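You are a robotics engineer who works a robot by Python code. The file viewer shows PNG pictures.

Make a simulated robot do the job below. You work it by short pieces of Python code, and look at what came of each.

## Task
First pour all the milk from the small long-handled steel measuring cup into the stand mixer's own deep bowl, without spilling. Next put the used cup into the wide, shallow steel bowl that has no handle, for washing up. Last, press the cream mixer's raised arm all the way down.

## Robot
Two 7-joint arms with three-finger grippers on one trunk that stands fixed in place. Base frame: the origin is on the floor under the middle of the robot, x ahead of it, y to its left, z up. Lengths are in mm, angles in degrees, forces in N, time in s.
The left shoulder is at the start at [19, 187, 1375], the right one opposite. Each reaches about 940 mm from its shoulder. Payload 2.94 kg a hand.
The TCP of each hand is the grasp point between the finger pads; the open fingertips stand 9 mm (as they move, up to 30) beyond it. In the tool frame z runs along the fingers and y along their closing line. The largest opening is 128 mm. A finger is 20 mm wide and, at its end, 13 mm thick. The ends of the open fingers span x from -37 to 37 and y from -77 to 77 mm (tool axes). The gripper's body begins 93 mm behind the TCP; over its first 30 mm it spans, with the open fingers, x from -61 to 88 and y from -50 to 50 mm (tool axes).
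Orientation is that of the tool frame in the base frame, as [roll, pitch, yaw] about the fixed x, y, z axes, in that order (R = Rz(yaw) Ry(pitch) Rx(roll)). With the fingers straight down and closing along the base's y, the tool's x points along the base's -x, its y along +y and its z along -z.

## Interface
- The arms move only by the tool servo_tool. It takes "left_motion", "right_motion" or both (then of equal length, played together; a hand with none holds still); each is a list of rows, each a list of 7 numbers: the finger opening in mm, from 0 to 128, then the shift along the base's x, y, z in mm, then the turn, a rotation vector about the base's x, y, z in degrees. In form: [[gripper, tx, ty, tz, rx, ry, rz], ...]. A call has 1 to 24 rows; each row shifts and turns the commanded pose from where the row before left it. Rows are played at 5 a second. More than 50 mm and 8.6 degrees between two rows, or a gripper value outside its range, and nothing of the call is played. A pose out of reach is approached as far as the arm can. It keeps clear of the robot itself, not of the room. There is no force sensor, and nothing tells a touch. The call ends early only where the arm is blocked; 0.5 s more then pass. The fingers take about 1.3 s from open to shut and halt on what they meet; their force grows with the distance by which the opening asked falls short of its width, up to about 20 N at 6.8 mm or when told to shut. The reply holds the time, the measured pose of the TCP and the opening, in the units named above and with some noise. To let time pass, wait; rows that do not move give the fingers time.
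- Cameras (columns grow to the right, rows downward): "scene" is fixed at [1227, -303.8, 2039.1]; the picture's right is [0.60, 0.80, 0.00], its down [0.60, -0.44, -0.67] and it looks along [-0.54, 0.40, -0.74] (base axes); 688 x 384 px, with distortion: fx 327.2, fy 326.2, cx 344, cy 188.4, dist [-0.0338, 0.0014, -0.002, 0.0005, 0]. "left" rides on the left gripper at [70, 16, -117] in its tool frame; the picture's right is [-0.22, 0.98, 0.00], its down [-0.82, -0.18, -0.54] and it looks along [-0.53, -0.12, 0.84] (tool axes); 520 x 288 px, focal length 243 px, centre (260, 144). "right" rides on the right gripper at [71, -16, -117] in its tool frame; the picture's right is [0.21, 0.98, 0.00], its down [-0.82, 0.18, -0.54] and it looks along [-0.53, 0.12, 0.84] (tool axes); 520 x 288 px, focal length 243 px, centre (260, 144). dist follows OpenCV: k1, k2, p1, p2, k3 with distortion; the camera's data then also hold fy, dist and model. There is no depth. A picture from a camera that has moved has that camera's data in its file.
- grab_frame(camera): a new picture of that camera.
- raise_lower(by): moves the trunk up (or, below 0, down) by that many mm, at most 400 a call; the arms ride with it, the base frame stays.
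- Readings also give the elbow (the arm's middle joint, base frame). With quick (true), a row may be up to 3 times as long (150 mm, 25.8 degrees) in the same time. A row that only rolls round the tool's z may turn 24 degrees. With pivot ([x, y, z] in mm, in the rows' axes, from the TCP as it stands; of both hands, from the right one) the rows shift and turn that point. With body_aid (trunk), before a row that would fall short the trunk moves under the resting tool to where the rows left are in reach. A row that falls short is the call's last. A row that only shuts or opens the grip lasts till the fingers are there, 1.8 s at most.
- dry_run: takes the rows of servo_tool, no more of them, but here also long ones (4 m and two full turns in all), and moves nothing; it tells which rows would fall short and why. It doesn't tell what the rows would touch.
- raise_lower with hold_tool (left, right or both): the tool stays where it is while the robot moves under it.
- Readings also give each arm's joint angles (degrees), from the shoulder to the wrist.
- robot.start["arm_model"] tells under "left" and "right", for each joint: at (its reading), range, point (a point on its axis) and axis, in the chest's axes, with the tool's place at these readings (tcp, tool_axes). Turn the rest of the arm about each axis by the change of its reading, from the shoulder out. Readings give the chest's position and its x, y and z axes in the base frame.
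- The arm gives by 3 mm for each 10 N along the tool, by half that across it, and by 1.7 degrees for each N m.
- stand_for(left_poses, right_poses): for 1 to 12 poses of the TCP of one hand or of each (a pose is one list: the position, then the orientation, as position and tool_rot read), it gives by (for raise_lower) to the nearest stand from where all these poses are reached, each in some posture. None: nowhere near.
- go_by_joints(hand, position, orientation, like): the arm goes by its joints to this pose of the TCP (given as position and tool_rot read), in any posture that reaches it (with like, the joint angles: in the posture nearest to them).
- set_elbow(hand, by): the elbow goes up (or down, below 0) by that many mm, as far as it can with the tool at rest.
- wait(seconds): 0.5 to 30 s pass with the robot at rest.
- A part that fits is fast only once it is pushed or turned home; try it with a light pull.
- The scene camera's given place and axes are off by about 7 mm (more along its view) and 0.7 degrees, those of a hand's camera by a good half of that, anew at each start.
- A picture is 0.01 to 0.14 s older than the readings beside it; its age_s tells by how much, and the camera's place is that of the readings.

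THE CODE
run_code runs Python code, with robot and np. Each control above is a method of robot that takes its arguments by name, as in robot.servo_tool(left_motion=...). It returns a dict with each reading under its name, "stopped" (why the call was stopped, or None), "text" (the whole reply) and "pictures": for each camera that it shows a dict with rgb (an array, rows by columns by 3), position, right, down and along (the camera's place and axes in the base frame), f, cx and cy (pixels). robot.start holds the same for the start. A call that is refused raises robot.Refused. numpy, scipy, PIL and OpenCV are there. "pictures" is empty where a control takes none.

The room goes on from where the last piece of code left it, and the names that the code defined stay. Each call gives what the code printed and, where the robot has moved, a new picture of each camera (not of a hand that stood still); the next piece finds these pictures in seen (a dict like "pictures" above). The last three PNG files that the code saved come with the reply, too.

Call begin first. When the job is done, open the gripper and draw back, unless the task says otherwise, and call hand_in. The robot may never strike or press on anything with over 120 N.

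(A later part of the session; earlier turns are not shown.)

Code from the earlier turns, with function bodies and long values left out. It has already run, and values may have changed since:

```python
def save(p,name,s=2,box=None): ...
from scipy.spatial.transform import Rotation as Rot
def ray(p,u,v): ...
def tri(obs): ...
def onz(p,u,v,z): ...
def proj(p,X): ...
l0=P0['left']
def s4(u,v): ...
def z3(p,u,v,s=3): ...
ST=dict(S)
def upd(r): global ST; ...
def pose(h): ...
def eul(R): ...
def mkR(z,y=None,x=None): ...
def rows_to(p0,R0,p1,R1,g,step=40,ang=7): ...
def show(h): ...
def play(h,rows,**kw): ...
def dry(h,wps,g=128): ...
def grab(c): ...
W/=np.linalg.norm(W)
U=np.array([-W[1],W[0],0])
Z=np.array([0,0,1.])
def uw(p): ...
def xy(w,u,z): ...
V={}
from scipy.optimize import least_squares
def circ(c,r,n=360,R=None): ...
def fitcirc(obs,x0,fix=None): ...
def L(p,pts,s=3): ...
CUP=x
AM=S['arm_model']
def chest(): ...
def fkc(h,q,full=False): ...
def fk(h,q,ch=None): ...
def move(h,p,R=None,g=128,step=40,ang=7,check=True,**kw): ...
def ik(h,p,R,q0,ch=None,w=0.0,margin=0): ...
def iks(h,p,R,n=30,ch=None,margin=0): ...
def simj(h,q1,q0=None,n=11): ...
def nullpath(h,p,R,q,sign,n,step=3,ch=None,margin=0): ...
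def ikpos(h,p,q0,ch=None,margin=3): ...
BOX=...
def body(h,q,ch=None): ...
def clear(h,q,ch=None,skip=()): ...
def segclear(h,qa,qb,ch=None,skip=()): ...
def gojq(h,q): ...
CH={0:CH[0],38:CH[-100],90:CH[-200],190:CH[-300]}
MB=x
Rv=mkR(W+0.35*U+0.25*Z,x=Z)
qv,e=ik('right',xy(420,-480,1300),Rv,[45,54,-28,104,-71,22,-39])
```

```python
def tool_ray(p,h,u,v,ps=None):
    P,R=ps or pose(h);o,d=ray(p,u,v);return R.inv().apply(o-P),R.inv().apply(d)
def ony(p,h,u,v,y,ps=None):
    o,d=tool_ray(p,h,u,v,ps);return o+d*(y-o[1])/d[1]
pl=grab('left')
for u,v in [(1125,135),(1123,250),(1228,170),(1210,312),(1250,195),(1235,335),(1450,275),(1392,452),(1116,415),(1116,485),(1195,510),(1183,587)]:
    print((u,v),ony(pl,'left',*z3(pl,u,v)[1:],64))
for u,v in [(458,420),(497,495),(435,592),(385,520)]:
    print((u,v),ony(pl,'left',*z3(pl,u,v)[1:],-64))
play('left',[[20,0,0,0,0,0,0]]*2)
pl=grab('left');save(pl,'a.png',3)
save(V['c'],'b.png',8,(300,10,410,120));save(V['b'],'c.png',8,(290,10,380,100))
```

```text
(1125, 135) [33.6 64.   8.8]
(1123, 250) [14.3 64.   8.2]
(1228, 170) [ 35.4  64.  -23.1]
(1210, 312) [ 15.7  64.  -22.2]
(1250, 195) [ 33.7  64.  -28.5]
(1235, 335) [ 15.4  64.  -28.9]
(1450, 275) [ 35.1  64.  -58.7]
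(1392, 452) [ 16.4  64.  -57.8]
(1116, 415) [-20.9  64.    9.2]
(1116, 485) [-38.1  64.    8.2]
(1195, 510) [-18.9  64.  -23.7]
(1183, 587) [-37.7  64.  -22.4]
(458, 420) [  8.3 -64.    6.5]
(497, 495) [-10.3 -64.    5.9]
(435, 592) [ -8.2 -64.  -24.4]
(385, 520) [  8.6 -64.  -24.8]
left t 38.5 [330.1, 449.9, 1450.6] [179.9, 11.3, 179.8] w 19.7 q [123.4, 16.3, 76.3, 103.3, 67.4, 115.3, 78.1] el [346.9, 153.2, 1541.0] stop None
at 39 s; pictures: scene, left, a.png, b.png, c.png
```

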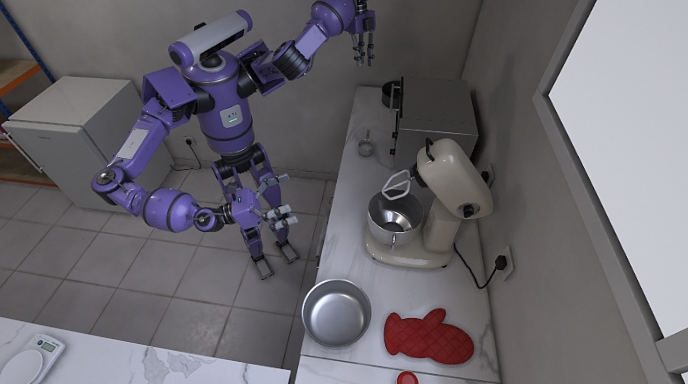

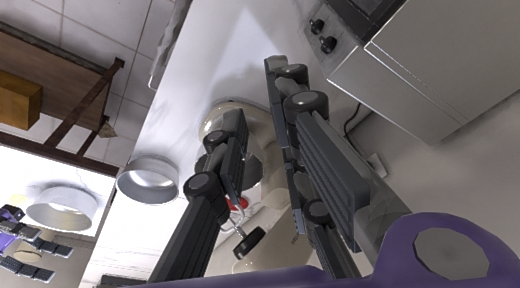

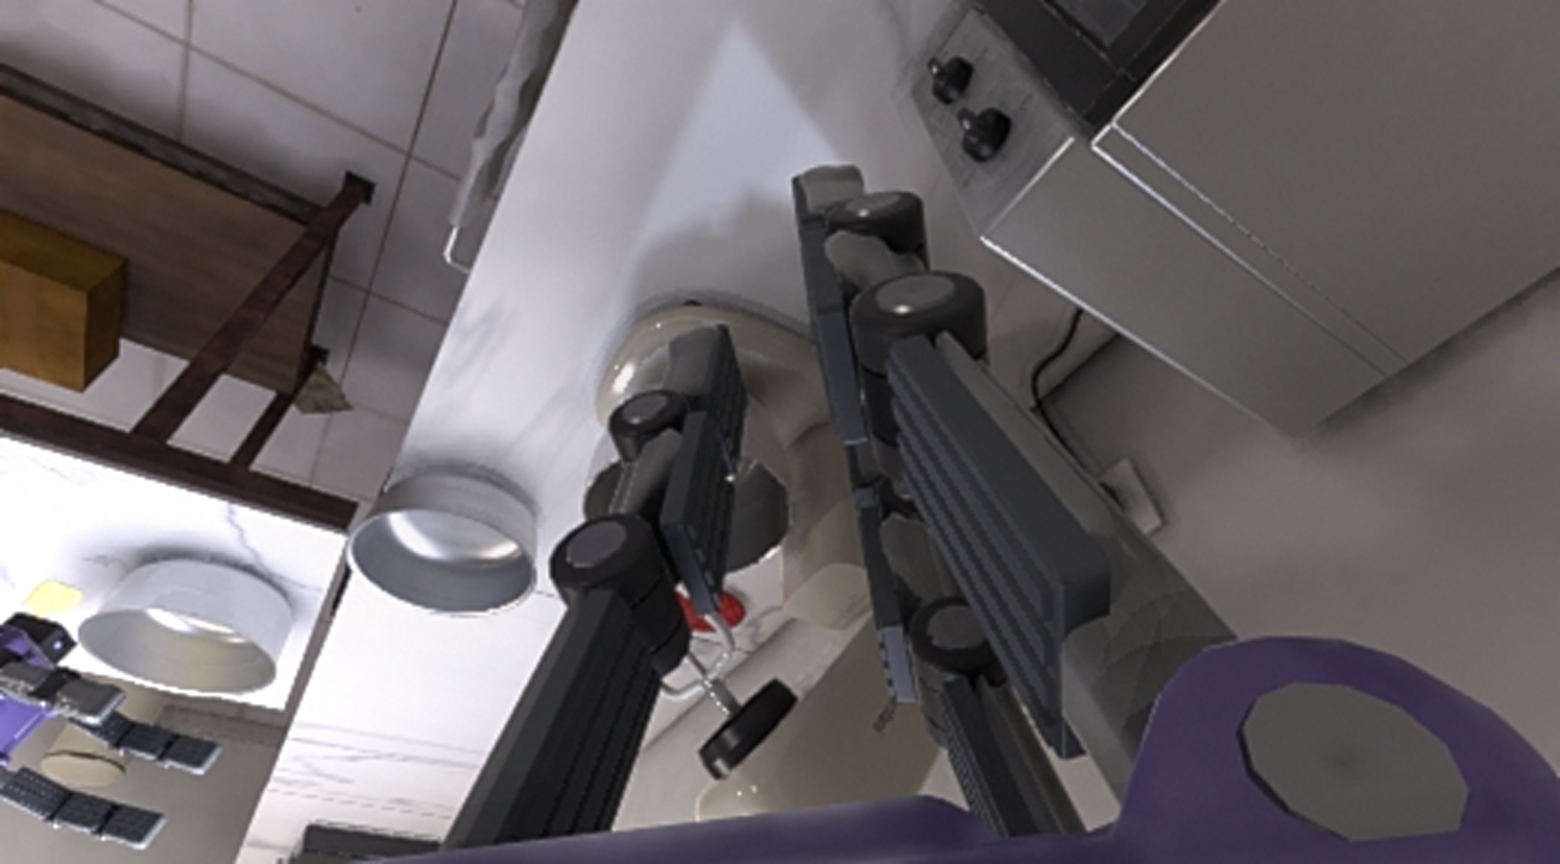

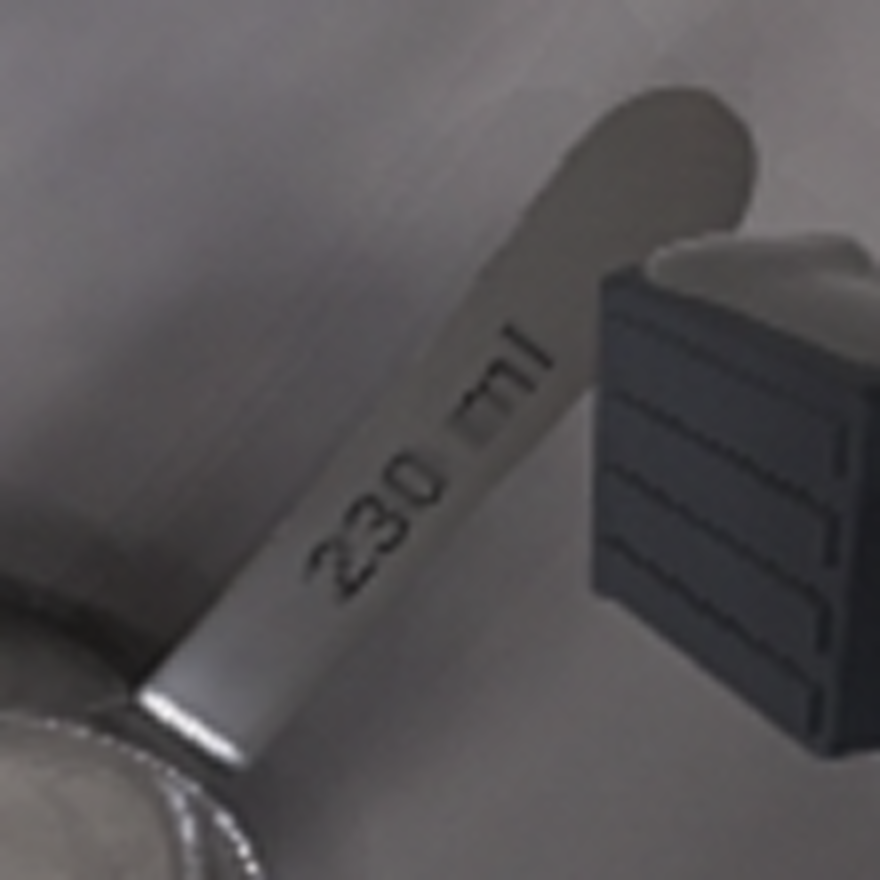

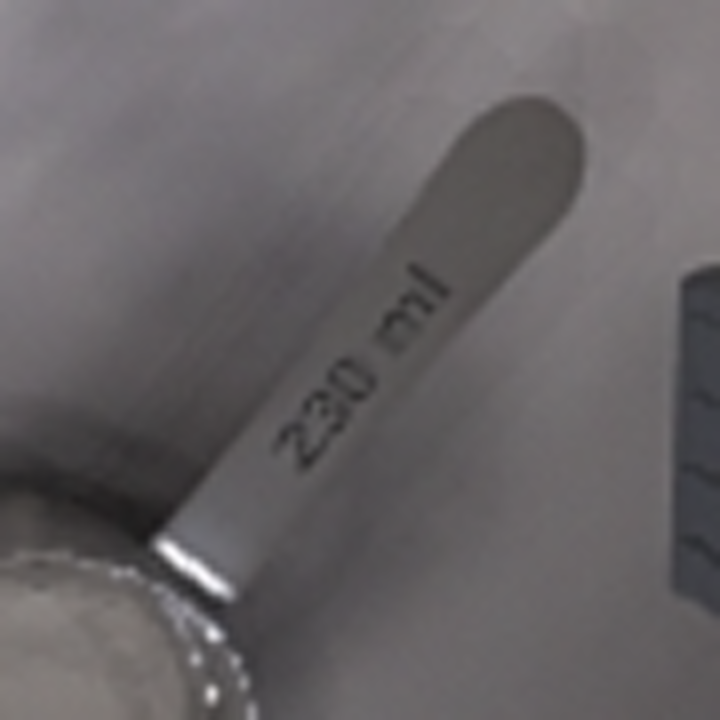

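```python
for u,v in [(722,325),(745,380),(727,475),(718,600),(700,530)]:
    print((u,v),ony(pl,'left',*z3(pl,u,v)[1:],-10))
def zz(p,box,s,u,v):return (p,box[0]+(u+.5)/s-.5,box[1]+(v+.5)/s-.5)
HD=np.array([205.6,622.9])-CUP[:2];HD=np.r_[HD/np.linalg.norm(HD),0];HN=np.cross(HD,Z);C0=np.r_[CUP[:2],959]
print('HD',HD.round(3).tolist(),'HN',HN.round(3).tolist())
for nm,p,box,pts in [('b',V['b'],(290,10),[(153,542),(235,600),(385,245),(455,335),(480,118),(580,195),(565,108),(290,380),(345,465)]),('c',V['c'],(300,10),[(138,695),(243,768),(420,355),(590,385),(570,155),(745,215),(730,110),(280,525),(400,595)])]:
    for u,v in pts:
        X=onz(*zz(p,box,8,u,v),958.5)-C0;print(nm,(u,v),round(X@HD,1),round(X@HN,1))
```

```text
(722, 325) [ 11.6 -10.   18.4]
(745, 380) [ -6.  -10.   26.9]
(727, 475) [ -0.8 -10.  -16. ]
(718, 600) [ -2.6 -10.  -43.2]
(700, 530) [  7.6 -10.  -40. ]
HD [-0.705, 0.709, 0.0] HN [0.709, 0.705, -0.0]
b (153, 542) 43.9 -8.6
b (235, 600) 43.8 8.7
b (385, 245) 97.4 -8.2
b (455, 335) 93.7 9.5
b (480, 118) 117.5 -8.5
b (580, 195) 118.1 11.0
b (565, 108) 125.1 0.8
b (290, 380) 75.0 -7.0
b (345, 465) 70.0 8.9
c (138, 695) 43.7 -8.8
c (243, 768) 43.3 8.0
c (420, 355) 90.3 -8.3
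c (590, 385) 98.0 9.6
c (570, 155) 113.1 -9.4
c (745, 215) 118.9 10.3
c (730, 110) 124.8 1.2
c (280, 525) 68.2 -8.4
c (400, 595) 69.5 8.8
at 39 s; pictures: none, as the robot has not moved
```

```python
beta=np.radians(60);sc_=87;t0=8
zt=-HD*np.cos(beta)-Z*np.sin(beta);Rg=mkR(zt,y=HN);Pg=C0+[0,0,-.5]+HD*sc_-t0*zt
print(Pg,eul(Rg),Rg.as_matrix().round(2).tolist())
# cup frame: origin rim centre, x along the handle, z up
Rc0=mkR(Z,x=HD);CT_R=Rc0.inv()*Rg;CT_p=Rc0.inv().apply(Pg-C0)
def tcp_for(c,Rc):return np.array(c)+Rc.apply(CT_p),Rc*CT_R
def cupR(phi,th,pitch=0):
    h=U*np.cos(np.radians(phi))-W*np.sin(np.radians(phi))
    return mkR(Z,x=h)*Rot.from_euler('y',pitch,degrees=True)*Rot.from_euler('x',-th,degrees=True)
print('tilt check',uw(cupR(0,90).apply(Z)).round(2).tolist())
def best_q(h,p,R,q,ch=None,it=25):
    rg=np.array(AM[h]['range']);mid=rg.mean(1);half=(rg[:,1]-rg[:,0])/2
    q,e=ik(h,p,R,q,ch)
    if e>1:return q,e
    for i in range(it):
        P,Rt,pts,axs=fkc(h,q,True);J=np.vstack([np.cross(axs,P-pts).T,200*axs.T]);v=np.linalg.svd(J)[2][-1]
        g=-(((q-mid)/half)**5/half)@v
        q1,e1=ik(h,p,R,q+np.sign(g)*min(2,abs(g)*3000)*v,ch)
        if e1<1:q=q1
    return q,e
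seq=[('pre',Pg-80*zt,Rg,0),('grasp',Pg,Rg,0),('lift',*tcp_for(xy(575,164,1170),cupR(0,0)),0),('mid',*tcp_for(xy(600,-50,1172),cupR(0,0)),0),('near',*tcp_for(xy(720,-170,1172),cupR(0,0)),0)]
for th in (0,30,60,90,120):seq.append(('pour%d'%th,*tcp_for(xy(725,-295,1165),cupR(0,th)),0))
for q in iks('left',Pg,Rg,25)[:12]:print(q,uw(fk('left',q)[2][3]))
```

```text
[230.1 598.2 965.4] [180.0, 30.000000000000018, 134.8257274419309] [[-0.61, 0.71, 0.35], [0.61, 0.7, -0.35], [-0.5, 0.0, -0.87]]
tilt check [-1.0, 0.0, 0.0]
[ 18.2 113.2 -81.1  92.4   9.2  39.6  48.9] [ 407.2  362.8 1455.3]
[ -2.4 113.6 -61.8  91.9  12.9  39.9  46.9] [ 410.4  357.9 1456.9]
[-30.6 115.2 -36.5  90.7  19.5  40.7  42.9] [ 417.2  346.2 1460.2]
[-21.5  47.4  44.3  91.2  83.7 -92.3 -75.6] [ 257.3  419.3 1136.1]
[-47.5 118.4 -23.7  89.8  27.7  42.4  37.5] [ 427.2  328.1 1463.9]
[-17.   43.3  48.4  91.4  78.1 -98.5 -76.5] [ 258.8  397.4 1110. ]
[ 75.3  46.1 134.4  91.2 104.6 101.5   7.7] [ 511.3   64.3 1281.8]
[ -46.3  118.   -24.4   89.8 -153.2  -42.2 -141.9] [ 426.1  330.2 1463.5]
[-60.   91.9  18.5  89.  -31.4  43.4  79.7] [ 347.3  436.9 1397.4]
[  -4.    34.    60.4   91.9   61.4 -114.5  -82.6] [ 276.2  325.5 1056.2]
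[  -3.6   33.9   60.7   91.9 -119.1  114.9   97.1] [ 277.   323.6 1055.2]
[ -17.2  114.2  -48.3   91.4 -164.   -40.2 -134.9] [ 413.3  353.  1458.5]
at 39 s; pictures: none, as the robot has not moved
```

```python
from scipy.spatial.transform import Slerp
def follow(h,q,seq,ch=None,verbose=True,skip=('mixer','cup')):
    rg=np.array(AM[h]['range']);p0,R0=seq[0][1:3]
    for s in seq:
        nm,p,R=s[:3];n=max(1,int(max(np.linalg.norm(p-p0)/40,np.degrees((R*R0.inv()).magnitude())/8)))
        worst=0;cl=(1e9,)
        for t in np.linspace(0,1,n+1)[1:]:
            Rt=Rot.from_rotvec((R*R0.inv()).as_rotvec()*t)*R0
            q,e=best_q(h,p0+(p-p0)*t,Rt,q,ch,it=3);worst=max(worst,e);cl=min(cl,clear(h,q,ch,skip))
        p0,R0=p,R
        if verbose:print(nm,q,'err',round(worst,1),'el',uw(fk(h,q,ch)[2][3]),cl)
    return q
for q in ([-21.5,47.4,44.3,91.2,83.7,-92.3,-75.6],[18.2,113.2,-81.1,92.4,9.2,39.6,48.9],[-3.6,33.9,60.7,91.9,-119.1,114.9,97.1],[75.3,46.1,134.4,91.2,104.6,101.5,7.7]):
    follow('left',np.array(q),seq,CH[0]);print()
```

```text
pre [-28.4  54.2  50.7  90.2  92.4 -95.  -75.3] err 0.1 el [ 258.9  449.6 1187. ] (6, 'hand', 'ovenh')
grasp [-26.4  52.5  39.7  90.6  89.9 -85.2 -75.2] err 0.1 el [ 258.6  439.4 1168.4] (15, 'fore', 'ovenh')
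lift [-39.7  65.6  62.9  99.8 107.2 -95.5 -59.9] err 0.0 el [ 271.4  476.  1276. ] (-20, 'hand', 'ovenh')
mid [-18.9  83.7  34.6 107.6 106.2 -76.5 -35.7] err 0.1 el [ 383.6  411.  1320.5] (-13, 'hand', 'ovenh')
near [ 40.7  82.7 -21.5  80.2 103.6 -77.  -40.1] err 0.2 el [ 484.6  275.2 1327.6] (2, 'hand', 'oven')
pour0 [ 60.   69.2 -35.4  70.6  95.  -77.  -34.3] err 0.0 el [ 514.2  170.9 1313.8] (30, 'hand', 'oven')
pour30 [ 53.3  78.8 -40.9  97.4  67.2 -56.9 -17.7] err 0.1 el [ 501.8  231.  1329.1] (83, 'hand', 'oven')
pour60 [ 45.   78.  -43.8 111.2  19.9 -55.4   2.9] err 0.1 el [ 493.4  247.8 1301.3] (85, 'hand', 'oven')
pour90 [ 35.1  69.2 -45.  109.5 -26.9 -59.5  10.8] err 0.0 el [ 478.   244.3 1230.5] (89, 'hand', 'oven')
pour120 [ 31.2  59.3 -46.7  92.9 -71.3 -61.7  22.2] err 0.1 el [ 457.7  222.8 1169.5] (86, 'hand', 'oven')

pre [ 16.  121.3 -82.   91.3  11.7  48.9  47.2] err 0.1 el [ 384.4  357.9 1502.4] (6, 'hand', 'ovenh')
grasp [ 14.9 112.9 -78.   91.9   9.1  39.7  49.2] err 0.1 el [ 405.9  363.5 1454.4] (15, 'fore', 'ovenh')
lift [ 21.2 139.6 -77.3 101.2   6.2  55.7  60.9] err 0.0 el [ 315.5  334.  1594.5] (-20, 'hand', 'ovenh')
mid [ 20.1 128.3 -42.9 109.6 -23.3  41.5 109.3] err 0.1 el [ 365.2  336.2 1551.1] (-13, 'hand', 'ovenh')
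near [ 44.1  85.8 -29.   80.3 -71.9  73.4 138.8] err 0.3 el [ 483.8  278.1 1347.1] (2, 'hand', 'oven')
pour0 [ 64.9  72.9 -46.5  70.9 -78.   71.9 144.9] err 0.0 el [ 515.1  176.8 1340. ] (30, 'hand', 'oven')
pour30 [  58.9   81.7  -49.8   97.6 -110.7   52.9  164.3] err 0.1 el [ 502.1  231.9 1352.8] (83, 'hand', 'oven')
pour60 [  34.1   68.2  -25.5  110.6 -159.9   59.7  168.7] err 0.1 el [ 478.6  244.5 1232.6] (85, 'hand', 'oven')
pour90 [  45.1   79.3  -44.1  111.7 -164.    54.   172. ] err 80.8 el [ 492.6  252.3 1307.7] (85, 'hand', 'oven')
pour120 [  71.5   83.1  -74.7  112.2 -164.    59.   172. ] err 171.1 el [ 505.   218.2 1381.9] (96, 'hand', 'oven')

pre [ -14.3   45.4   59.7   90.7 -102.8  111.5  103.2] err 0.0 el [ 276.2  395.4 1118.5] (6, 'hand', 'ovenh')
grasp [ -14.5   41.4   50.4   91.1 -105.2  101.8  102.6] err 0.1 el [ 260.6  384.2 1097.9] (15, 'fore', 'ovenh')
lift [-34.2  63.5  63.   99.9 -76.1 100.1 121.5] err 0.0 el [ 278.1  467.1 1251.9] (-20, 'hand', 'ovenh')
mid [-25.8  87.7  36.9 107.2 -70.   71.4 142.5] err 0.1 el [ 380.7  414.2 1349.7] (-13, 'hand', 'ovenh')
near [-52.7 136.4  26.1  72.8 -11.2  50.3 107.4] err 0.2 el [ 452.6  202.6 1511.4] (2, 'hand', 'oven')
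pour0 [-66.  147.   44.6  63.3 -17.6  47.9 119. ] err 9.0 el [ 468.2  127.7 1484. ] (30, 'hand', 'oven')
pour30 [-50.4 147.   28.1  89.6 -67.9  12.7 158.8] err 0.1 el [ 445.   137.3 1534.3] (83, 'hand', 'oven')
pour60 [ -66.   135.7   54.6   93.5 -116.2   24.7  172. ] err 66.0 el [ 465.   196.  1484.7] (83, 'hand', 'oven')
pour90 [ -66.   133.3   56.6  101.  -142.5   33.6  172. ] err 131.4 el [ 462.8  210.7 1484.2] (94, 'hand', 'oven')
pour120 [ -66.   136.7   54.6  107.8 -164.    51.1  172. ] err 184.6 el [ 465.7  189.8 1485.3] (128, 'hand', 'oven')

pre [ 80.2  53.7 128.8  90.2  95.8 104.4   6.4] err 0.1 el [ 518.8   96.2 1331.6] (5, 'hand', 'ovenh')
grasp [ 79.6  50.4 138.5  90.7  98.6  95.    6.7] err 0.1 el [ 515.7   77.  1315. ] (15, 'fore', 'ovenh')
lift [117.3  57.  114.9 100.4  71.4  93.1  10.9] err 0.0 el [ 482.2   79.9 1519.5] (-20, 'hand', 'ovenh')
mid [125.5  32.4 126.5 110.2  81.1  84.1  28.7] err 0.0 el [ 411.8  -66.3 1549.8] (-13, 'hand', 'ovenh')
near [113.   26.4 126.1  81.1  93.1  89.8  55.1] err 0.0 el [ 426.5 -103.2 1470.2] (2, 'hand', 'oven')
pour0 [108.8  16.4 122.8  71.1 102.7  89.   70.9] err 0.0 el [ 397.5 -148.8 1429.2] (30, 'hand', 'oven')
pour30 [110.4  -0.8 120.2  97.9 126.2  73.5  43.7] err 0.1 el [ 311.3 -211.8 1406.6] (83, 'hand', 'oven')
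pour60 [106.3 -13.2 124.4 111.6 163.8  63.5  13.2] err 0.1 el [ 250.9 -237.1 1353.1] (85, 'hand', 'oven')
pour90 [117.6  10.1 147.  109.7 164.   74.6 -35.4] err 77.3 el [ 344.  -181.4 1461.3] (57, 'hand', 'oven')
pour120 [107.6  19.8 147.  100.8 164.  100.6 -63.8] err 132.0 el [ 411.1 -138.5 1416.4] (35, 'hand', 'oven')
at 39 s; pictures: none, as the robot has not moved
```

```python
Pp=xy(500,270,1200)
qp,e=best_q('left',Pp,Rg,np.array([-39.7,65.6,62.9,99.8,107.2,-95.5,-59.9]));print(qp,e)
q0=np.array(ST['left_joint angles'])
qm=np.array([45,15,45,105,80,0,0.])
simj('left',qm,n=6);simj('left',qp,qm,n=6)
print(segclear('left',q0,qm),segclear('left',qm,qp))
```

```text
[ -46.1   57.    73.8  111.6  110.9 -100.2  -56.6] 0.1401677433428439
0.0 tcp [ 331.3  449.8 1450.2] wuz [ 553.1   78.3 1450.2] z [0.2, 0.0, -0.98] wrist [ 520.4  111.3 1683.6] el [ 351.  -141.8 1538.1]
0.2 tcp [ 299.9  565.8 1432.8] wuz [ 614.   181.9 1432.8] z [-0.12, 0.49, -0.86] wrist [ 550.7   78.6 1637.5] el [ 393.5 -150.3 1445.7]
0.4 tcp [ 282.2  642.8 1478.2] wuz [ 656.6  248.5 1478.2] z [-0.37, 0.83, -0.43] wrist [ 578.1   48.  1579.5] el [ 419.4 -138.5 1347.4]
0.6 tcp [ 317.9  663.9 1544.4] wuz [ 696.6  237.8 1544.4] z [-0.36, 0.92, 0.15] wrist [ 600.4   23.2 1508.2] el [ 426.4 -107.  1250. ]
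0.8 tcp [ 411.   630.1 1571.8] wuz [ 737.7  147.6 1571.8] z [-0.06, 0.78, 0.62] wrist [ 614.2    8.  1423.9] el [ 413.9  -58.2 1160.5]
1.0 tcp [ 524.4  555.6 1514.9] wuz [ 763.8   14.6 1514.9] z [0.41, 0.47, 0.78] wrist [ 615.4    6.2 1329.2] el [ 382.5    4.5 1085. ]
0.0 tcp [ 524.4  555.6 1514.9] wuz [ 763.8   14.6 1514.9] z [0.41, 0.47, 0.78] wrist [ 615.4    6.2 1329.2] el [ 382.5    4.5 1085. ]
0.2 tcp [ 498.6  594.8 1425.7] wuz [ 773.7   60.4 1425.7] z [0.7, 0.25, 0.67] wrist [ 615.1  137.8 1266.2] el [ 362.2  131.8 1042.8]
0.4 tcp [ 446.7  607.  1343.5] wuz [ 746.1  106.  1343.5] z [0.93, 0.03, 0.37] wrist [ 585.9  257.9 1254.7] el [ 322.2  258.1 1044.1]
0.6 tcp [ 371.2  597.3 1271.4] wuz [ 686.4  153.1 1271.4] z [0.99, -0.15, -0.07] wrist [ 547.3  345.5 1287.5] el [ 275.5  367.7 1088.7]
0.8 tcp [ 272.5  574.  1218.2] wuz [ 600.6  207.3 1218.2] z [0.8, -0.28, -0.54] wrist [ 515.9  389.3 1345.8] el [ 235.2  448.2 1168. ]
1.0 tcp [ 157.2  546.1 1200.1] wuz [ 500.   270.  1200.1] z [0.35, -0.35, -0.87] wrist [ 501.4  389.  1406.2] el [ 212.2  493.  1266.8]
(108, 'hand', 'mixer') (-1, 'hand', 'ovenh')
at 39 s; pictures: none, as the robot has not moved
```

```python
Pp=xy(480,260,1330)
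qp,e=best_q('left',Pp,Rg,qp);print(qp,e)
qm1=np.array([75,18,55,105,75,45,30.]);qm2=np.array([35,22,45,112,80,0,0.]);qm3=np.array([-5,42,58,112,95,-45,-25.]);qm4=np.array([-35,60,68,112,105,-80,-42.])
chain=[q0,qm1,qm2,qm3,qm4,qp]
for a,b in zip(chain,chain[1:]):print(b,uw(fk('left',b)[0]),fk('left',b)[2][3],segclear('left',a,b))
```

```text
[ -49.1   66.3   91.9  108.6  122.7 -109.9  -44.6] 0.2941717717811625
[ 75.  18.  55. 105.  75.  45.  30.] [ 682.4  245.7 1572. ] [ 372.1  246.1 1247.5] (129, 'upper', 'mixer')
[ 35.  22.  45. 112.  80.   0.   0.] [ 722.5   69.8 1527.4] [ 210.4  331.5 1062.9] (105, 'upper', 'counter')
[ -5.  42.  58. 112.  95. -45. -25.] [ 708.   119.2 1344.4] [ -38.8  462.1 1090. ] (36, 'hand', 'ovenh')
[-35.  60.  68. 112. 105. -80. -42.] [ 597.5  185.9 1239.7] [-153.6  516.1 1240.4] (26, 'hand', 'ovenh')
[ -49.1   66.3   91.9  108.6  122.7 -109.9  -44.6] [ 479.7  260.  1329.9] [-179.   520.3 1321.8] (26, 'hand', 'ovenh')
at 39 s; pictures: none, as the robot has not moved
```

```python
qm3=ikpos('left',xy(640,60,1420),qm3);qm4=ikpos('left',xy(560,140,1370),qm4)
qp,e=best_q('left',xy(520,200,1300),Rg,qp,it=10);print(e)
chain=[q0,qm1,qm2,qm3,qm4,qp]
for a,b in zip(chain,chain[1:]):print(b,uw(fk('left',b)[0]),fk('left',b)[2][3],segclear('left',a,b))
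try:
    for q in chain[1:4]:
        if not gojq('left',q):break
except robot.Refused as ex:print(ex)
```

```text
0.050746190669130664
[ 75.  18.  55. 105.  75.  45.  30.] [ 682.4  245.7 1572. ] [ 372.1  246.1 1247.5] (129, 'upper', 'mixer')
[ 35.  22.  45. 112.  80.   0.   0.] [ 722.5   69.8 1527.4] [ 210.4  331.5 1062.9] (105, 'upper', 'counter')
[ -1.9  45.2  58.2 120.9  98.1 -45.6 -25. ] [ 639.8   60.1 1420.2] [ -18.6  475.8 1102.6] (90, 'fore', 'ovenh')
[-30.2  63.8  80.7 117.9 112.  -80.3 -42. ] [ 560.  140. 1370.] [-128.5  529.8 1251.5] (113, 'hand', 'ovenh')
[ -41.5   71.3   79.9  109.9  117.6 -103.   -40.9] [ 520.   199.9 1300. ] [-135.   539.  1315.1] (105, 'hand', 'ovenh')
it found no way there; nothing moved
at 39 s; pictures: scene
```

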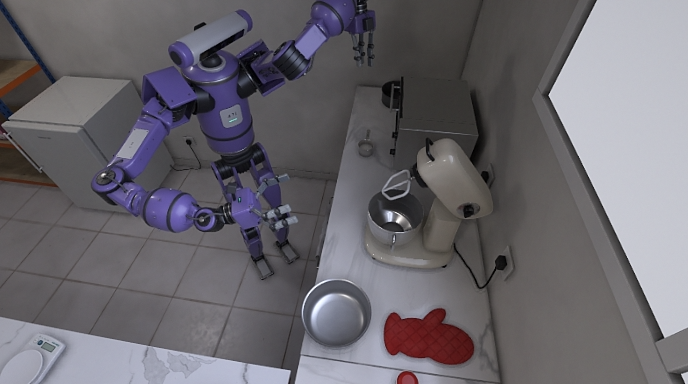

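```python
def qpose(h,q):
    P,R,_,_=fk(h,q);return P,Rot.from_matrix(R)
dry('left',[qpose('left',q) for q in chain[1:]],g=40)
P,R=qpose('left',qm1)
move('left',P,R,g=40)
```

```text
every row is in reach
left t 43.1 [303.4, 659.7, 1571.8] [44.3, -71.4, -112.7] w 39.4 q [91.9, 9.5, 72.9, 105.3, 46.8, 26.3, 47.7] el [387.1, 168.3, 1326.8] stop None
at 43 s; pictures: scene, left
```

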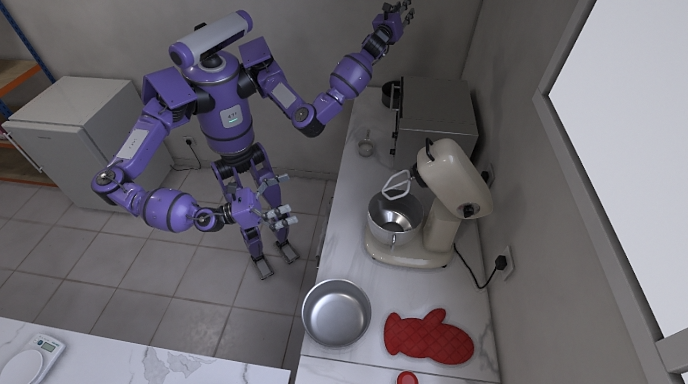

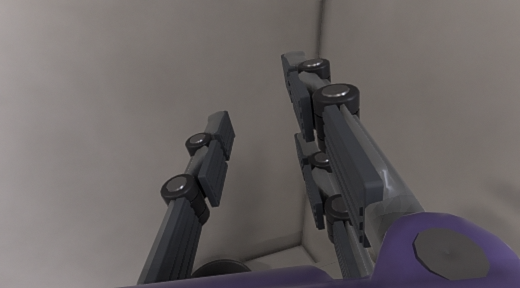

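```python
upd(robot.set_elbow(hand='left',by=-120));show('left')
try:
    for q in chain[2:4]:
        print(segclear('left',np.array(ST['left_joint angles']),q))
        if not gojq('left',q):break
except robot.Refused as ex:print(ex)
```

```text
left t 44.6 [302.9, 660.1, 1571.5] [44.3, -71.4, -112.7] w 39.4 q [65.7, 26.4, 44.9, 104.4, 86.2, 58.5, 27.5] el [344.4, 307.3, 1213.0] stop None
(105, 'upper', 'counter')
it found no way there; nothing moved
at 45 s; pictures: scene
```

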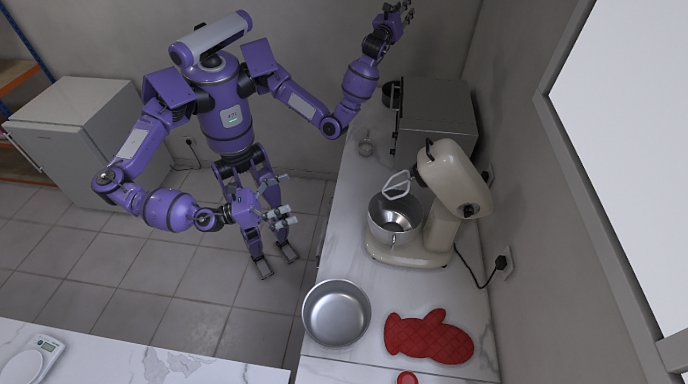

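```python
def rows_wps(h,wps,g,step=40,ang=7):
    p0,R0=pose(h);rows=[]
    for p,R in wps:
        rows+=rows_to(p0,R0,p,R,g,step,ang);p0=np.array(p,float);R0=R
    return rows
def servo_q(h,q1,g,n=16):
    q0=np.array(ST[h+'_joint angles']);print('clear',segclear(h,q0,q1))
    rows=rows_wps(h,[qpose(h,q0+(q1-q0)*t) for t in np.linspace(0,1,n+1)[1:]],g,48,8.4)
    t=robot.dry_run(**{h+'_motion':rows[:24]})['text'];print(len(rows),t)
    if 'every row' in t: play(h,rows)
q1=np.array([48,36,40,115,88,-35,10.]);simj('left',q1,n=5)
servo_q('left',q1,40)
```

```text
0.0 tcp [ 302.9  660.4 1571.4] wuz [ 683.7  246.  1571.4] z [-0.38, 0.89, 0.23] wrist [ 595.7   31.7 1517.3] el [ 460.9  -29.3 1214. ]
0.2 tcp [ 319.9  625.1 1658.5] wuz [ 670.3  209.2 1658.5] z [-0.25, 0.73, 0.64] wrist [ 588.2   45.3 1506.7] el [ 464.3   -2.8 1196.5]
0.5 tcp [ 357.9  552.8 1713. ] wuz [ 645.3  131.5 1713. ] z [-0.03, 0.42, 0.91] wrist [ 579.4   56.8 1497. ] el [ 465.8   24.7 1180.8]
0.8 tcp [ 407.7  461.1 1719. ] wuz [ 614.7   31.6 1719. ] z [0.24, 0.03, 0.97] wrist [ 569.4   66.  1487.9] el [ 465.7   52.9 1167.1]
1.0 tcp [ 455.1  370.8 1671.2] wuz [ 583.4  -65.4 1671.2] z [0.49, -0.33, 0.81] wrist [ 558.7   73.1 1479.3] el [ 463.8   81.6 1155.5]
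clear (143, 'upper', 'cup')
16 every row is in reach
left t 48.9 [456.0, 369.4, 1672.2] [-19.4, 31.5, -68.9] w 39.4 q [21.5, 74.1, 23.4, 113.3, 73.6, 14.0, 49.4] el [95.4, 542.6, 1262.6] stop None
at 49 s; pictures: scene, left
```

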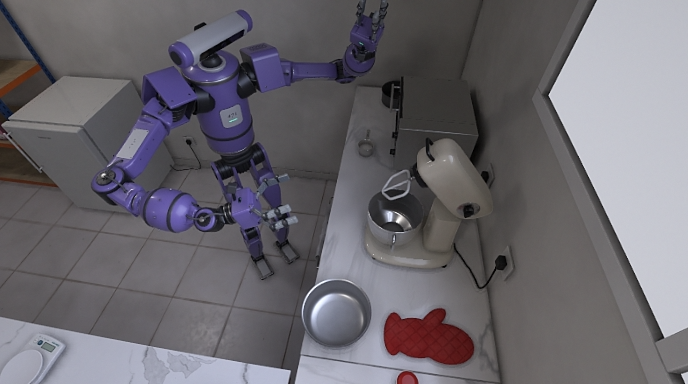

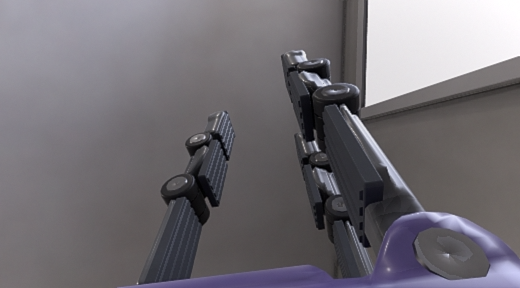

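```python
q1=np.array([15,70,30,113,88,-35,25.]);simj('left',q1,n=4)
try:
    gojq('left',q1)
except robot.Refused as ex:print(ex)
```

```text
0.0 tcp [ 456.   370.6 1672.1] wuz [ 583.9  -66.2 1672.1] z [0.49, -0.34, 0.8] wrist [ 559.8   73.4 1480.9] el [ 458.   311.2 1264.2]
0.3 tcp [ 503.3  381.  1620.8] wuz [ 624.5  -92.7 1620.8] z [0.71, -0.34, 0.62] wrist [ 563.7   83.4 1472.7] el [ 452.8  315.4 1254.2]
0.7 tcp [ 532.6  386.6 1556.2] wuz [ 649.  -109.7 1556.2] z [0.85, -0.35, 0.39] wrist [ 567.2   94.1 1464.4] el [ 447.   319.9 1244.3]
1.0 tcp [ 540.8  387.3 1484.5] wuz [ 655.2 -115.  1484.5] z [0.91, -0.39, 0.12] wrist [ 570.4  105.5 1456. ] el [ 440.6  324.7 1234.7]
left t 50.7 [540.4, 385.9, 1486.4] [-76.0, 60.9, -101.2] w 39.4 q [-7.8, 90.0, 32.3, 111.5, 114.3, -10.9, 12.0] el [11.5, 563.9, 1354.3] stop None
posture differs 26.299999999999997 time: 50.7
left_position: [540.4, 385.9, 1486.4]
left_tool_rot: [-76.0, 60.9, -101.2]
left_width: 39.4
left_joint angles: [-7.8, 90.0, 32.3, 111.5, 114.3, -10.9, 12.0]
left_elbow: [11.5, 563.9, 1354.3]
right_position: [638.9, -63.3, 1321.5]
right_tool_rot: [2.1, -76.9, -116.8]
right_width: 127.9
right_joint angles: [63.0, 64.1, -57.9, 91.8, 25.6, 30.7, -122.4]
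right_elbow: [261.1, -462.5, 1298.6]
trunk travel left (down, up): [-547.0, 0.0]
chest position: [-19.6, -0.0, 1343.8]
chest axes: [[0.9942, 0.0, -0.1072], [0.0, 1.0, 0.0001], [0.1072, -0.0001, 0.9942]]
at 51 s; pictures: scene, left
```

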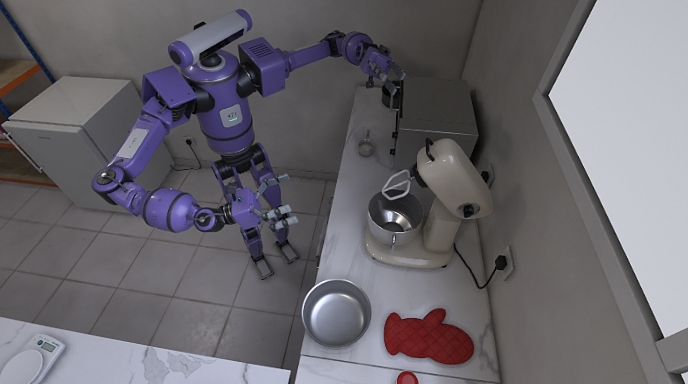

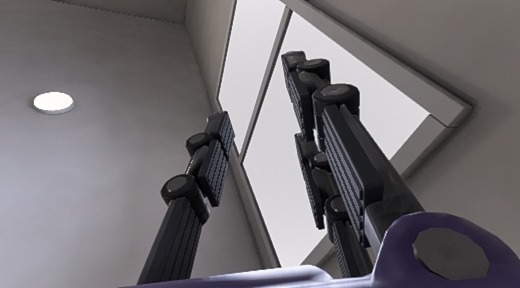

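```python
q1=np.array([-20,80,48,112,110,-60,-20.]);simj('left',q1,n=4)
servo_q('left',q1,40,n=10)
move('left',xy(530,230,1250),Rg,g=50)
```

```text
0.0 tcp [ 539.6  386.2 1486. ] wuz [ 653.6 -115.  1486. ] z [0.91, -0.4, 0.12] wrist [ 569.4  105.9 1458. ] el [ 411.   385.4 1354.8]
0.3 tcp [ 520.3  394.7 1425.4] wuz [ 646.1  -95.2 1425.4] z [0.89, -0.43, -0.11] wrist [ 570.3  128.7 1452.7] el [ 400.5  396.7 1337.8]
0.7 tcp [ 486.5  410.8 1366.6] wuz [ 633.9  -59.8 1366.6] z [0.83, -0.44, -0.34] wrist [ 569.7  154.4 1448. ] el [ 387.2  408.8 1322.2]
1.0 tcp [ 438.4  433.1 1313. ] wuz [ 616.2   -9.9 1313. ] z [0.72, -0.42, -0.55] wrist [ 567.3  182.6 1444.1] el [ 371.3  421.5 1308.5]
clear (85, 'hand', 'mixer')
10 every row is in reach
left t 53.7 [439.7, 435.0, 1311.6] [-179.3, 56.7, 150.5] w 39.4 q [-21.8, 80.7, 48.3, 111.5, 111.3, -58.7, -21.5] el [-43.3, 560.7, 1315.8] stop None
left t 55.7 [205.5, 538.6, 1249.3] [179.8, 30.4, 135.1] w 50.6 q [-39.8, 65.2, 74.7, 109.0, 112.5, -102.6, -48.1] el [-152.3, 530.4, 1283.1] stop None
at 56 s; pictures: scene, left
```

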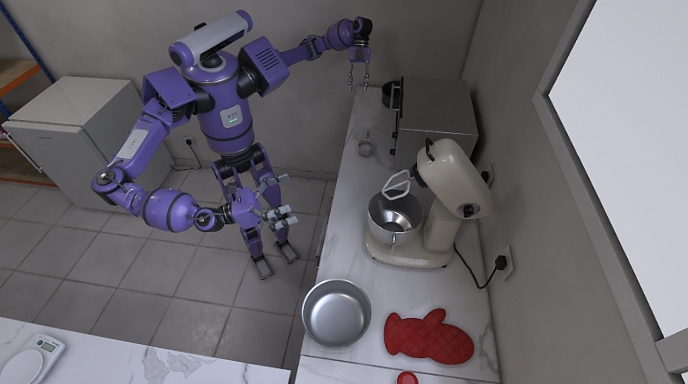

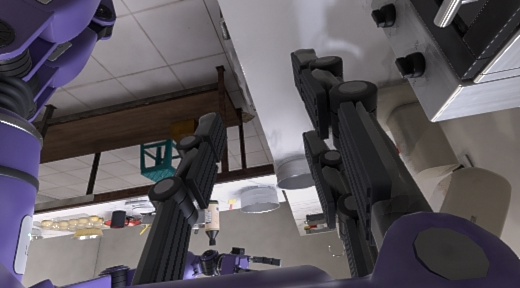

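```python
V['r3b']=grab('right')
move('right',xy(540,-520,1230),mkR(W+0.9*U+0.2*Z,x=Z),ang=8)
V['r4']=grab('right');save(V['r4'],'a.png',3)
```

```text
NOT MOVED: right hand would fall short: row 5 (row 5: the arm is stretched; short by 22.0 mm and 3.0 degrees; the last pose is in reach with the trunk moved by -100.0 mm; with body_aid the robot looks for a place from which the rows are in reach)
at 56 s; pictures: scene, a.png
```

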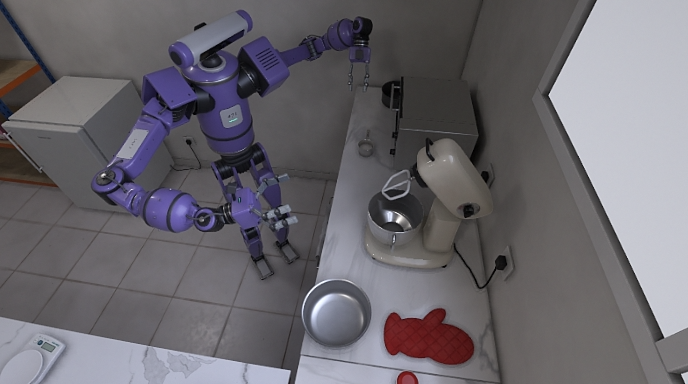

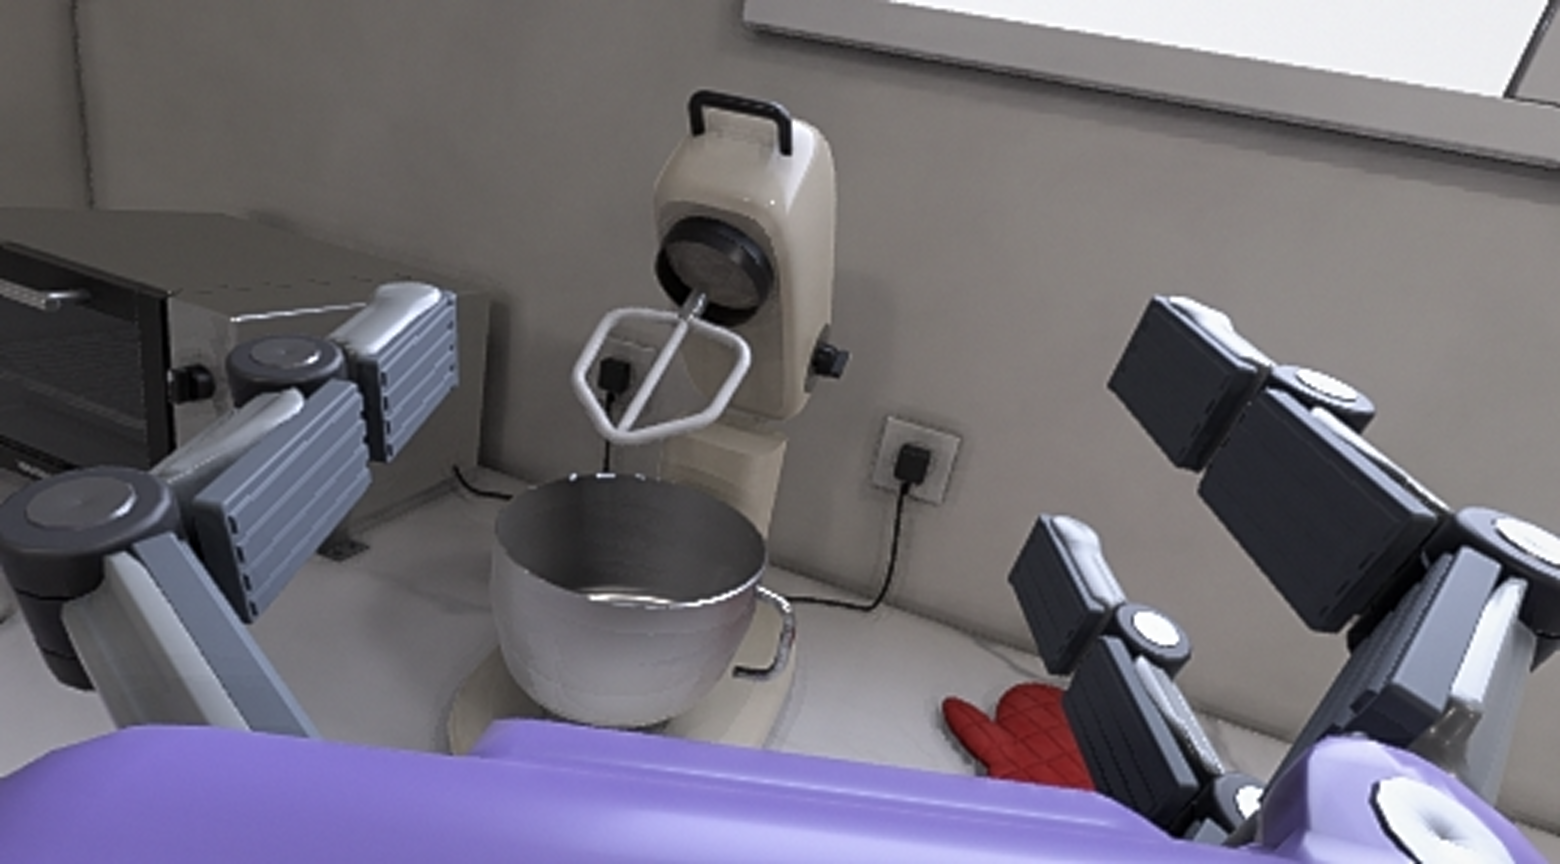

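```python
if move('right',xy(540,-440,1200),mkR(W+0.5*U+0.25*Z,x=Z),ang=8):
    V['r4']=grab('right');save(V['r4'],'a.png',3)
```

```text
right t 57.3 [693.0, 75.7, 1198.5] [0.9, -77.5, -108.7] w 127.9 q [68.5, 36.5, -66.4, 61.2, 18.2, 42.7, -124.1] el [343.6, -319.2, 1227.3] stop None
at 57 s; pictures: scene, right, a.png
```

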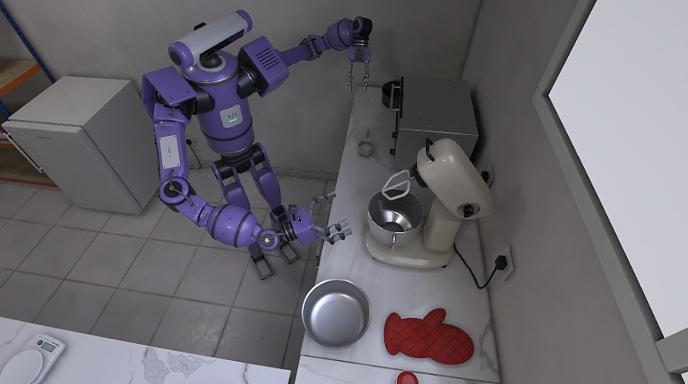

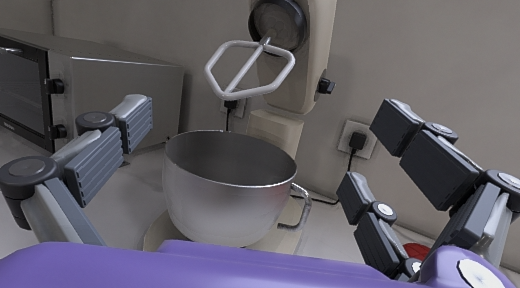

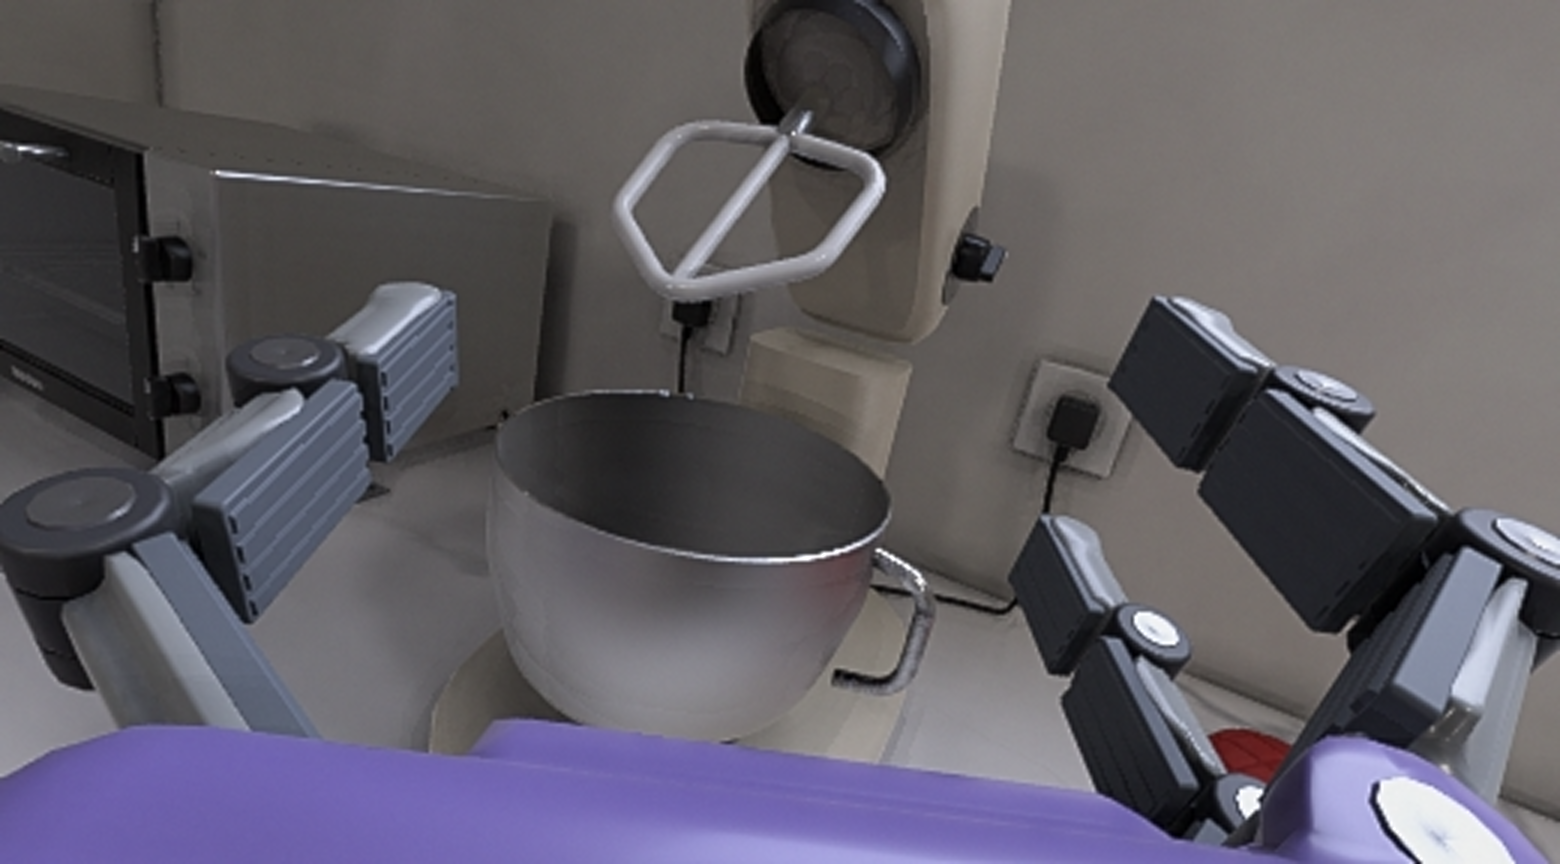

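```python
def fitcirc_px(obs,x0):
    def f(x):
        P=circ(x[:3],x[3],1440);o=[];cache={}
        for p,u,v in obs:
            if id(p) not in cache:cache[id(p)]=proj(p,P)
            o.append(np.sqrt(((cache[id(p)]-[u,v])**2).sum(1).min()))
        return o
    s=least_squares(f,x0,diff_step=1e-3,x_scale=1);return s.x,np.array(s.fun)
r3=V['r3'];r4=V['r4']
obs=L(V['a'],[(562,690),(670,626),(782,690),(680,767),(600,645),(750,645),(595,742),(750,745)])+L(V['e'],[(698,548),(810,494),(917,540),(805,597),(740,508),(880,504),(740,587),(875,583)])+L(r3,[(493,522),(600,473),(764,555),(670,603),(545,580),(700,493)])+L(r4,[(497,445),(620,392),(890,505),(770,559),(590,523),(790,422)])
x,e=fitcirc_px(obs,MB);print('mix rim',x,uw(x[:3]),e);MB=x
BT={}
for nm,ob in dict(tip=[z3(r3,618,437),z3(r4,676,290),z3(V['e'],748,640),z3(l0,670,543)],Ll=[z3(r3,577,377),z3(r4,622,210),z3(V['e'],808,652),z3(l0,725,540)],Lt=[z3(r3,612,313),z3(r4,680,133),z3(V['e'],866,712),z3(l0,765,595)],Rl=[z3(r3,712,413),z3(r4,820,263),z3(V['e'],755,690)],Rt=[z3(r3,746,352),z3(r4,878,180),z3(V['e'],810,752)],neck=[z3(r3,687,315),z3(r4,787,135),z3(V['e'],843,745)]).items():
    X,e=tri(ob);BT[nm]=X;print(nm,uw(X),e)
for nm,ob in dict(barL=[z3(r3,697,97),s4(551,275)],barR=[z3(r3,783,110),s4(549,335)],barLb=[z3(r3,697,132),s4(568,296)],barRb=[z3(r3,786,152),s4(572,360)],knob=[z3(r3,836,363),z3(r4,990,262),s4(712,570)],colR=[z3(r3,786,435),z3(r4,911,363),s4(688,603)],ovenc=[z3(r3,232,315),z3(r4,215,173),z3(V['a'],975,440)]).items():
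    X,e=tri(ob);print(nm,uw(X),e)
```

```text
mix rim [ 751.2  282.8 1099.3   97. ] [ 727.8 -338.5 1099.3] [0.6 0.5 0.2 0.5 1.7 0.9 0.5 1.2 0.2 0.5 0.4 0.1 0.9 0.1 0.4 0.2 1.  0.2
 0.9 0.1 0.2 0.6 0.6 0.8 0.2 0.3 0.8 0.4]
tip [ 673.8 -338.5 1188.7] [0.9, 0.2, 1.1, 1.4]
Ll [ 703.2 -289.  1210.9] [1.4, 1.6, 2.1, 2.7]
Lt [ 745.6 -287.4 1250.6] [2.1, 3.8, 1.2, 4.7]
Rl [ 699.3 -387.9 1212.1] [2.9, 1.8, 1.3]
Rt [ 747.9 -388.8 1250.1] [2.2, 3.7, 5.5]
neck [ 752.8 -338.8 1259.8] [1.3, 3.0, 1.9]
barL [ 787.6 -300.9 1407.9] [5.3, 5.3]
barR [ 783.  -367.4 1409.3] [3.1, 3.1]
barLb [ 804.5 -297.7 1386.3] [5.7, 5.7]
barRb [ 804.  -368.  1385.7] [4.8, 4.8]
knob [ 944.2 -416.8 1216.6] [4.8, 3.8, 8.6]
colR [ 951.  -383.7 1130.9] [5.7, 1.9, 7.7]
ovenc [ 731.1   43.4 1162.6] [2.4, 1.4, 3.2]
at 57 s; pictures: none, as the robot has not moved
```

```python
from scipy.spatial import cKDTree
def seg(a,b,n=25):return np.array(a)+np.outer(np.linspace(0,1,n),np.array(b)-np.array(a))
beat=np.vstack([seg(BT[a],BT[b]) for a,b in [('tip','Ll'),('Ll','Lt'),('Lt','neck'),('tip','Rl'),('Rl','Rt'),('Rt','neck'),('tip','neck')]])
ax=BT['neck']-BT['tip'];ax/=np.linalg.norm(ax);print('beater axis tilt',np.degrees(np.arccos(ax[2])))
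beat=np.vstack([beat,circ(BT['neck']+ax*30,48,60,mkR(ax,y=U))])
bowlp=np.vstack([circ(MB[:3]-[0,0,d],97-d*0.08,180) for d in (0,10,20,30,40)])
Tb=cKDTree(beat);Tw=cKDTree(bowlp)
cupP=np.vstack([circ([0,0,-d],40.5-d*0.085,72) for d in (0,10,20,30,40,53)]+[seg([40,s,0],[125,s,0]) for s in (-10,10)])
def boxp(lo,hi,st=6):
    g=np.stack(np.meshgrid(*[np.linspace(l,h,max(2,int((h-l)/st)+1)) for l,h in zip(lo,hi)]),-1).reshape(-1,3);return g
def handP(o):
    y=o/2
    return np.vstack([boxp([17,y,-45],[37,y+20,30]),boxp([-37,y,-45],[-17,y+20,30]),boxp([-10,-y-20,-45],[10,-y,30]),boxp([17,y,-95],[37,max(50,y+30),-40]),boxp([-37,y,-95],[-17,max(50,y+30),-40]),boxp([-10,-max(50,y+30),-95],[10,-y,-40]),boxp([-61,-50,-160],[88,50,-93],10)])
HP=handP(18)
def pourclear(c,Rc):
    cp=Rc.apply(cupP)+c;P,R=tcp_for(c,Rc);hp=R.apply(HP)+P
    rim=Rc.apply(circ([0,0,0],40,72))+c;lip=rim[rim[:,2].argmin()]
    ft=Rc.apply([0,36,-53])+c
    return 'cup-beater %.0f cup-bowl %.0f hand-beater %.0f hand-bowl %.0f'%(Tb.query(cp)[0].min()-5,Tw.query(cp)[0].min(),Tb.query(hp)[0].min()-5,Tw.query(hp)[0].min()),'lip',uw(lip),'r %.0f foot r %.0f'%(np.hypot(*(lip-MB[:3])[:2]),np.hypot(*(ft-MB[:3])[:2]))
PHI=10
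hdir=cupR(PHI,0).apply([1,0,0])
cP=xy(735,-305,0)
for d in (150,100,75,50,25,0):print(d,*pourclear(cP+hdir*d+Z*1171,cupR(PHI,0)))
PO=[(0,1171,0),(15,1168,0),(30,1160,0),(45,1153,0),(60,1150,0),(75,1150,0),(90,1150,0),(105,1150,0),(120,1150,0),(135,1150,0)]
for th,z,dw in PO:print(th,*pourclear(cP+Z*z+W*dw,cupR(PHI,th)))
```

```text
beater axis tilt 47.966069737111866
150 cup-beater 95 cup-bowl 53 hand-beater 176 hand-bowl 148 lip [ 702.  -117.9 1171. ] r 222 foot r 183
100 cup-beater 54 cup-bowl 19 hand-beater 130 hand-bowl 107 lip [ 710.7 -167.1 1171. ] r 172 foot r 134
75 cup-beater 40 cup-bowl 19 hand-beater 107 hand-bowl 90 lip [ 715.  -191.7 1171. ] r 147 foot r 109
50 cup-beater 32 cup-bowl 19 hand-beater 86 hand-bowl 76 lip [ 719.4 -216.4 1171. ] r 122 foot r 85
25 cup-beater 27 cup-bowl 19 hand-beater 67 hand-bowl 63 lip [ 723.7 -241.  1171. ] r 98 foot r 61
0 cup-beater 24 cup-bowl 33 hand-beater 49 hand-bowl 51 lip [ 728.1 -265.6 1171. ] r 73 foot r 39
0 cup-beater 24 cup-bowl 33 hand-beater 49 hand-bowl 51 lip [ 728.1 -265.6 1171. ] r 73 foot r 39
15 cup-beater 36 cup-bowl 29 hand-beater 46 hand-bowl 42 lip [ 696.9 -311.7 1157.6] r 41 foot r 33
30 cup-beater 53 cup-bowl 24 hand-beater 45 hand-bowl 31 lip [ 700.9 -311.  1140. ] r 38 foot r 33
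45 cup-beater 56 cup-bowl 20 hand-beater 46 hand-bowl 22 lip [ 707.1 -309.9 1124.7] r 35 foot r 40
60 cup-beater 48 cup-bowl 18 hand-beater 44 hand-bowl 19 lip [ 715.3 -308.5 1115.4] r 33 foot r 52
75 cup-beater 39 cup-bowl 20 hand-beater 43 hand-bowl 19 lip [ 724.8 -306.8 1111.4] r 32 foot r 63
90 cup-beater 32 cup-bowl 24 hand-beater 42 hand-bowl 22 lip [ 735. -305. 1110.] r 34 foot r 73
105 cup-beater 26 cup-bowl 33 hand-beater 40 hand-bowl 26 lip [ 745.2 -303.2 1111.4] r 39 foot r 80
120 cup-beater 23 cup-bowl 40 hand-beater 40 hand-bowl 27 lip [ 754.7 -301.5 1115.4] r 46 foot r 83
135 cup-beater 22 cup-bowl 41 hand-beater 42 hand-bowl 24 lip [ 762.9 -300.1 1121.7] r 52 foot r 82
at 57 s; pictures: none, as the robot has not moved
```

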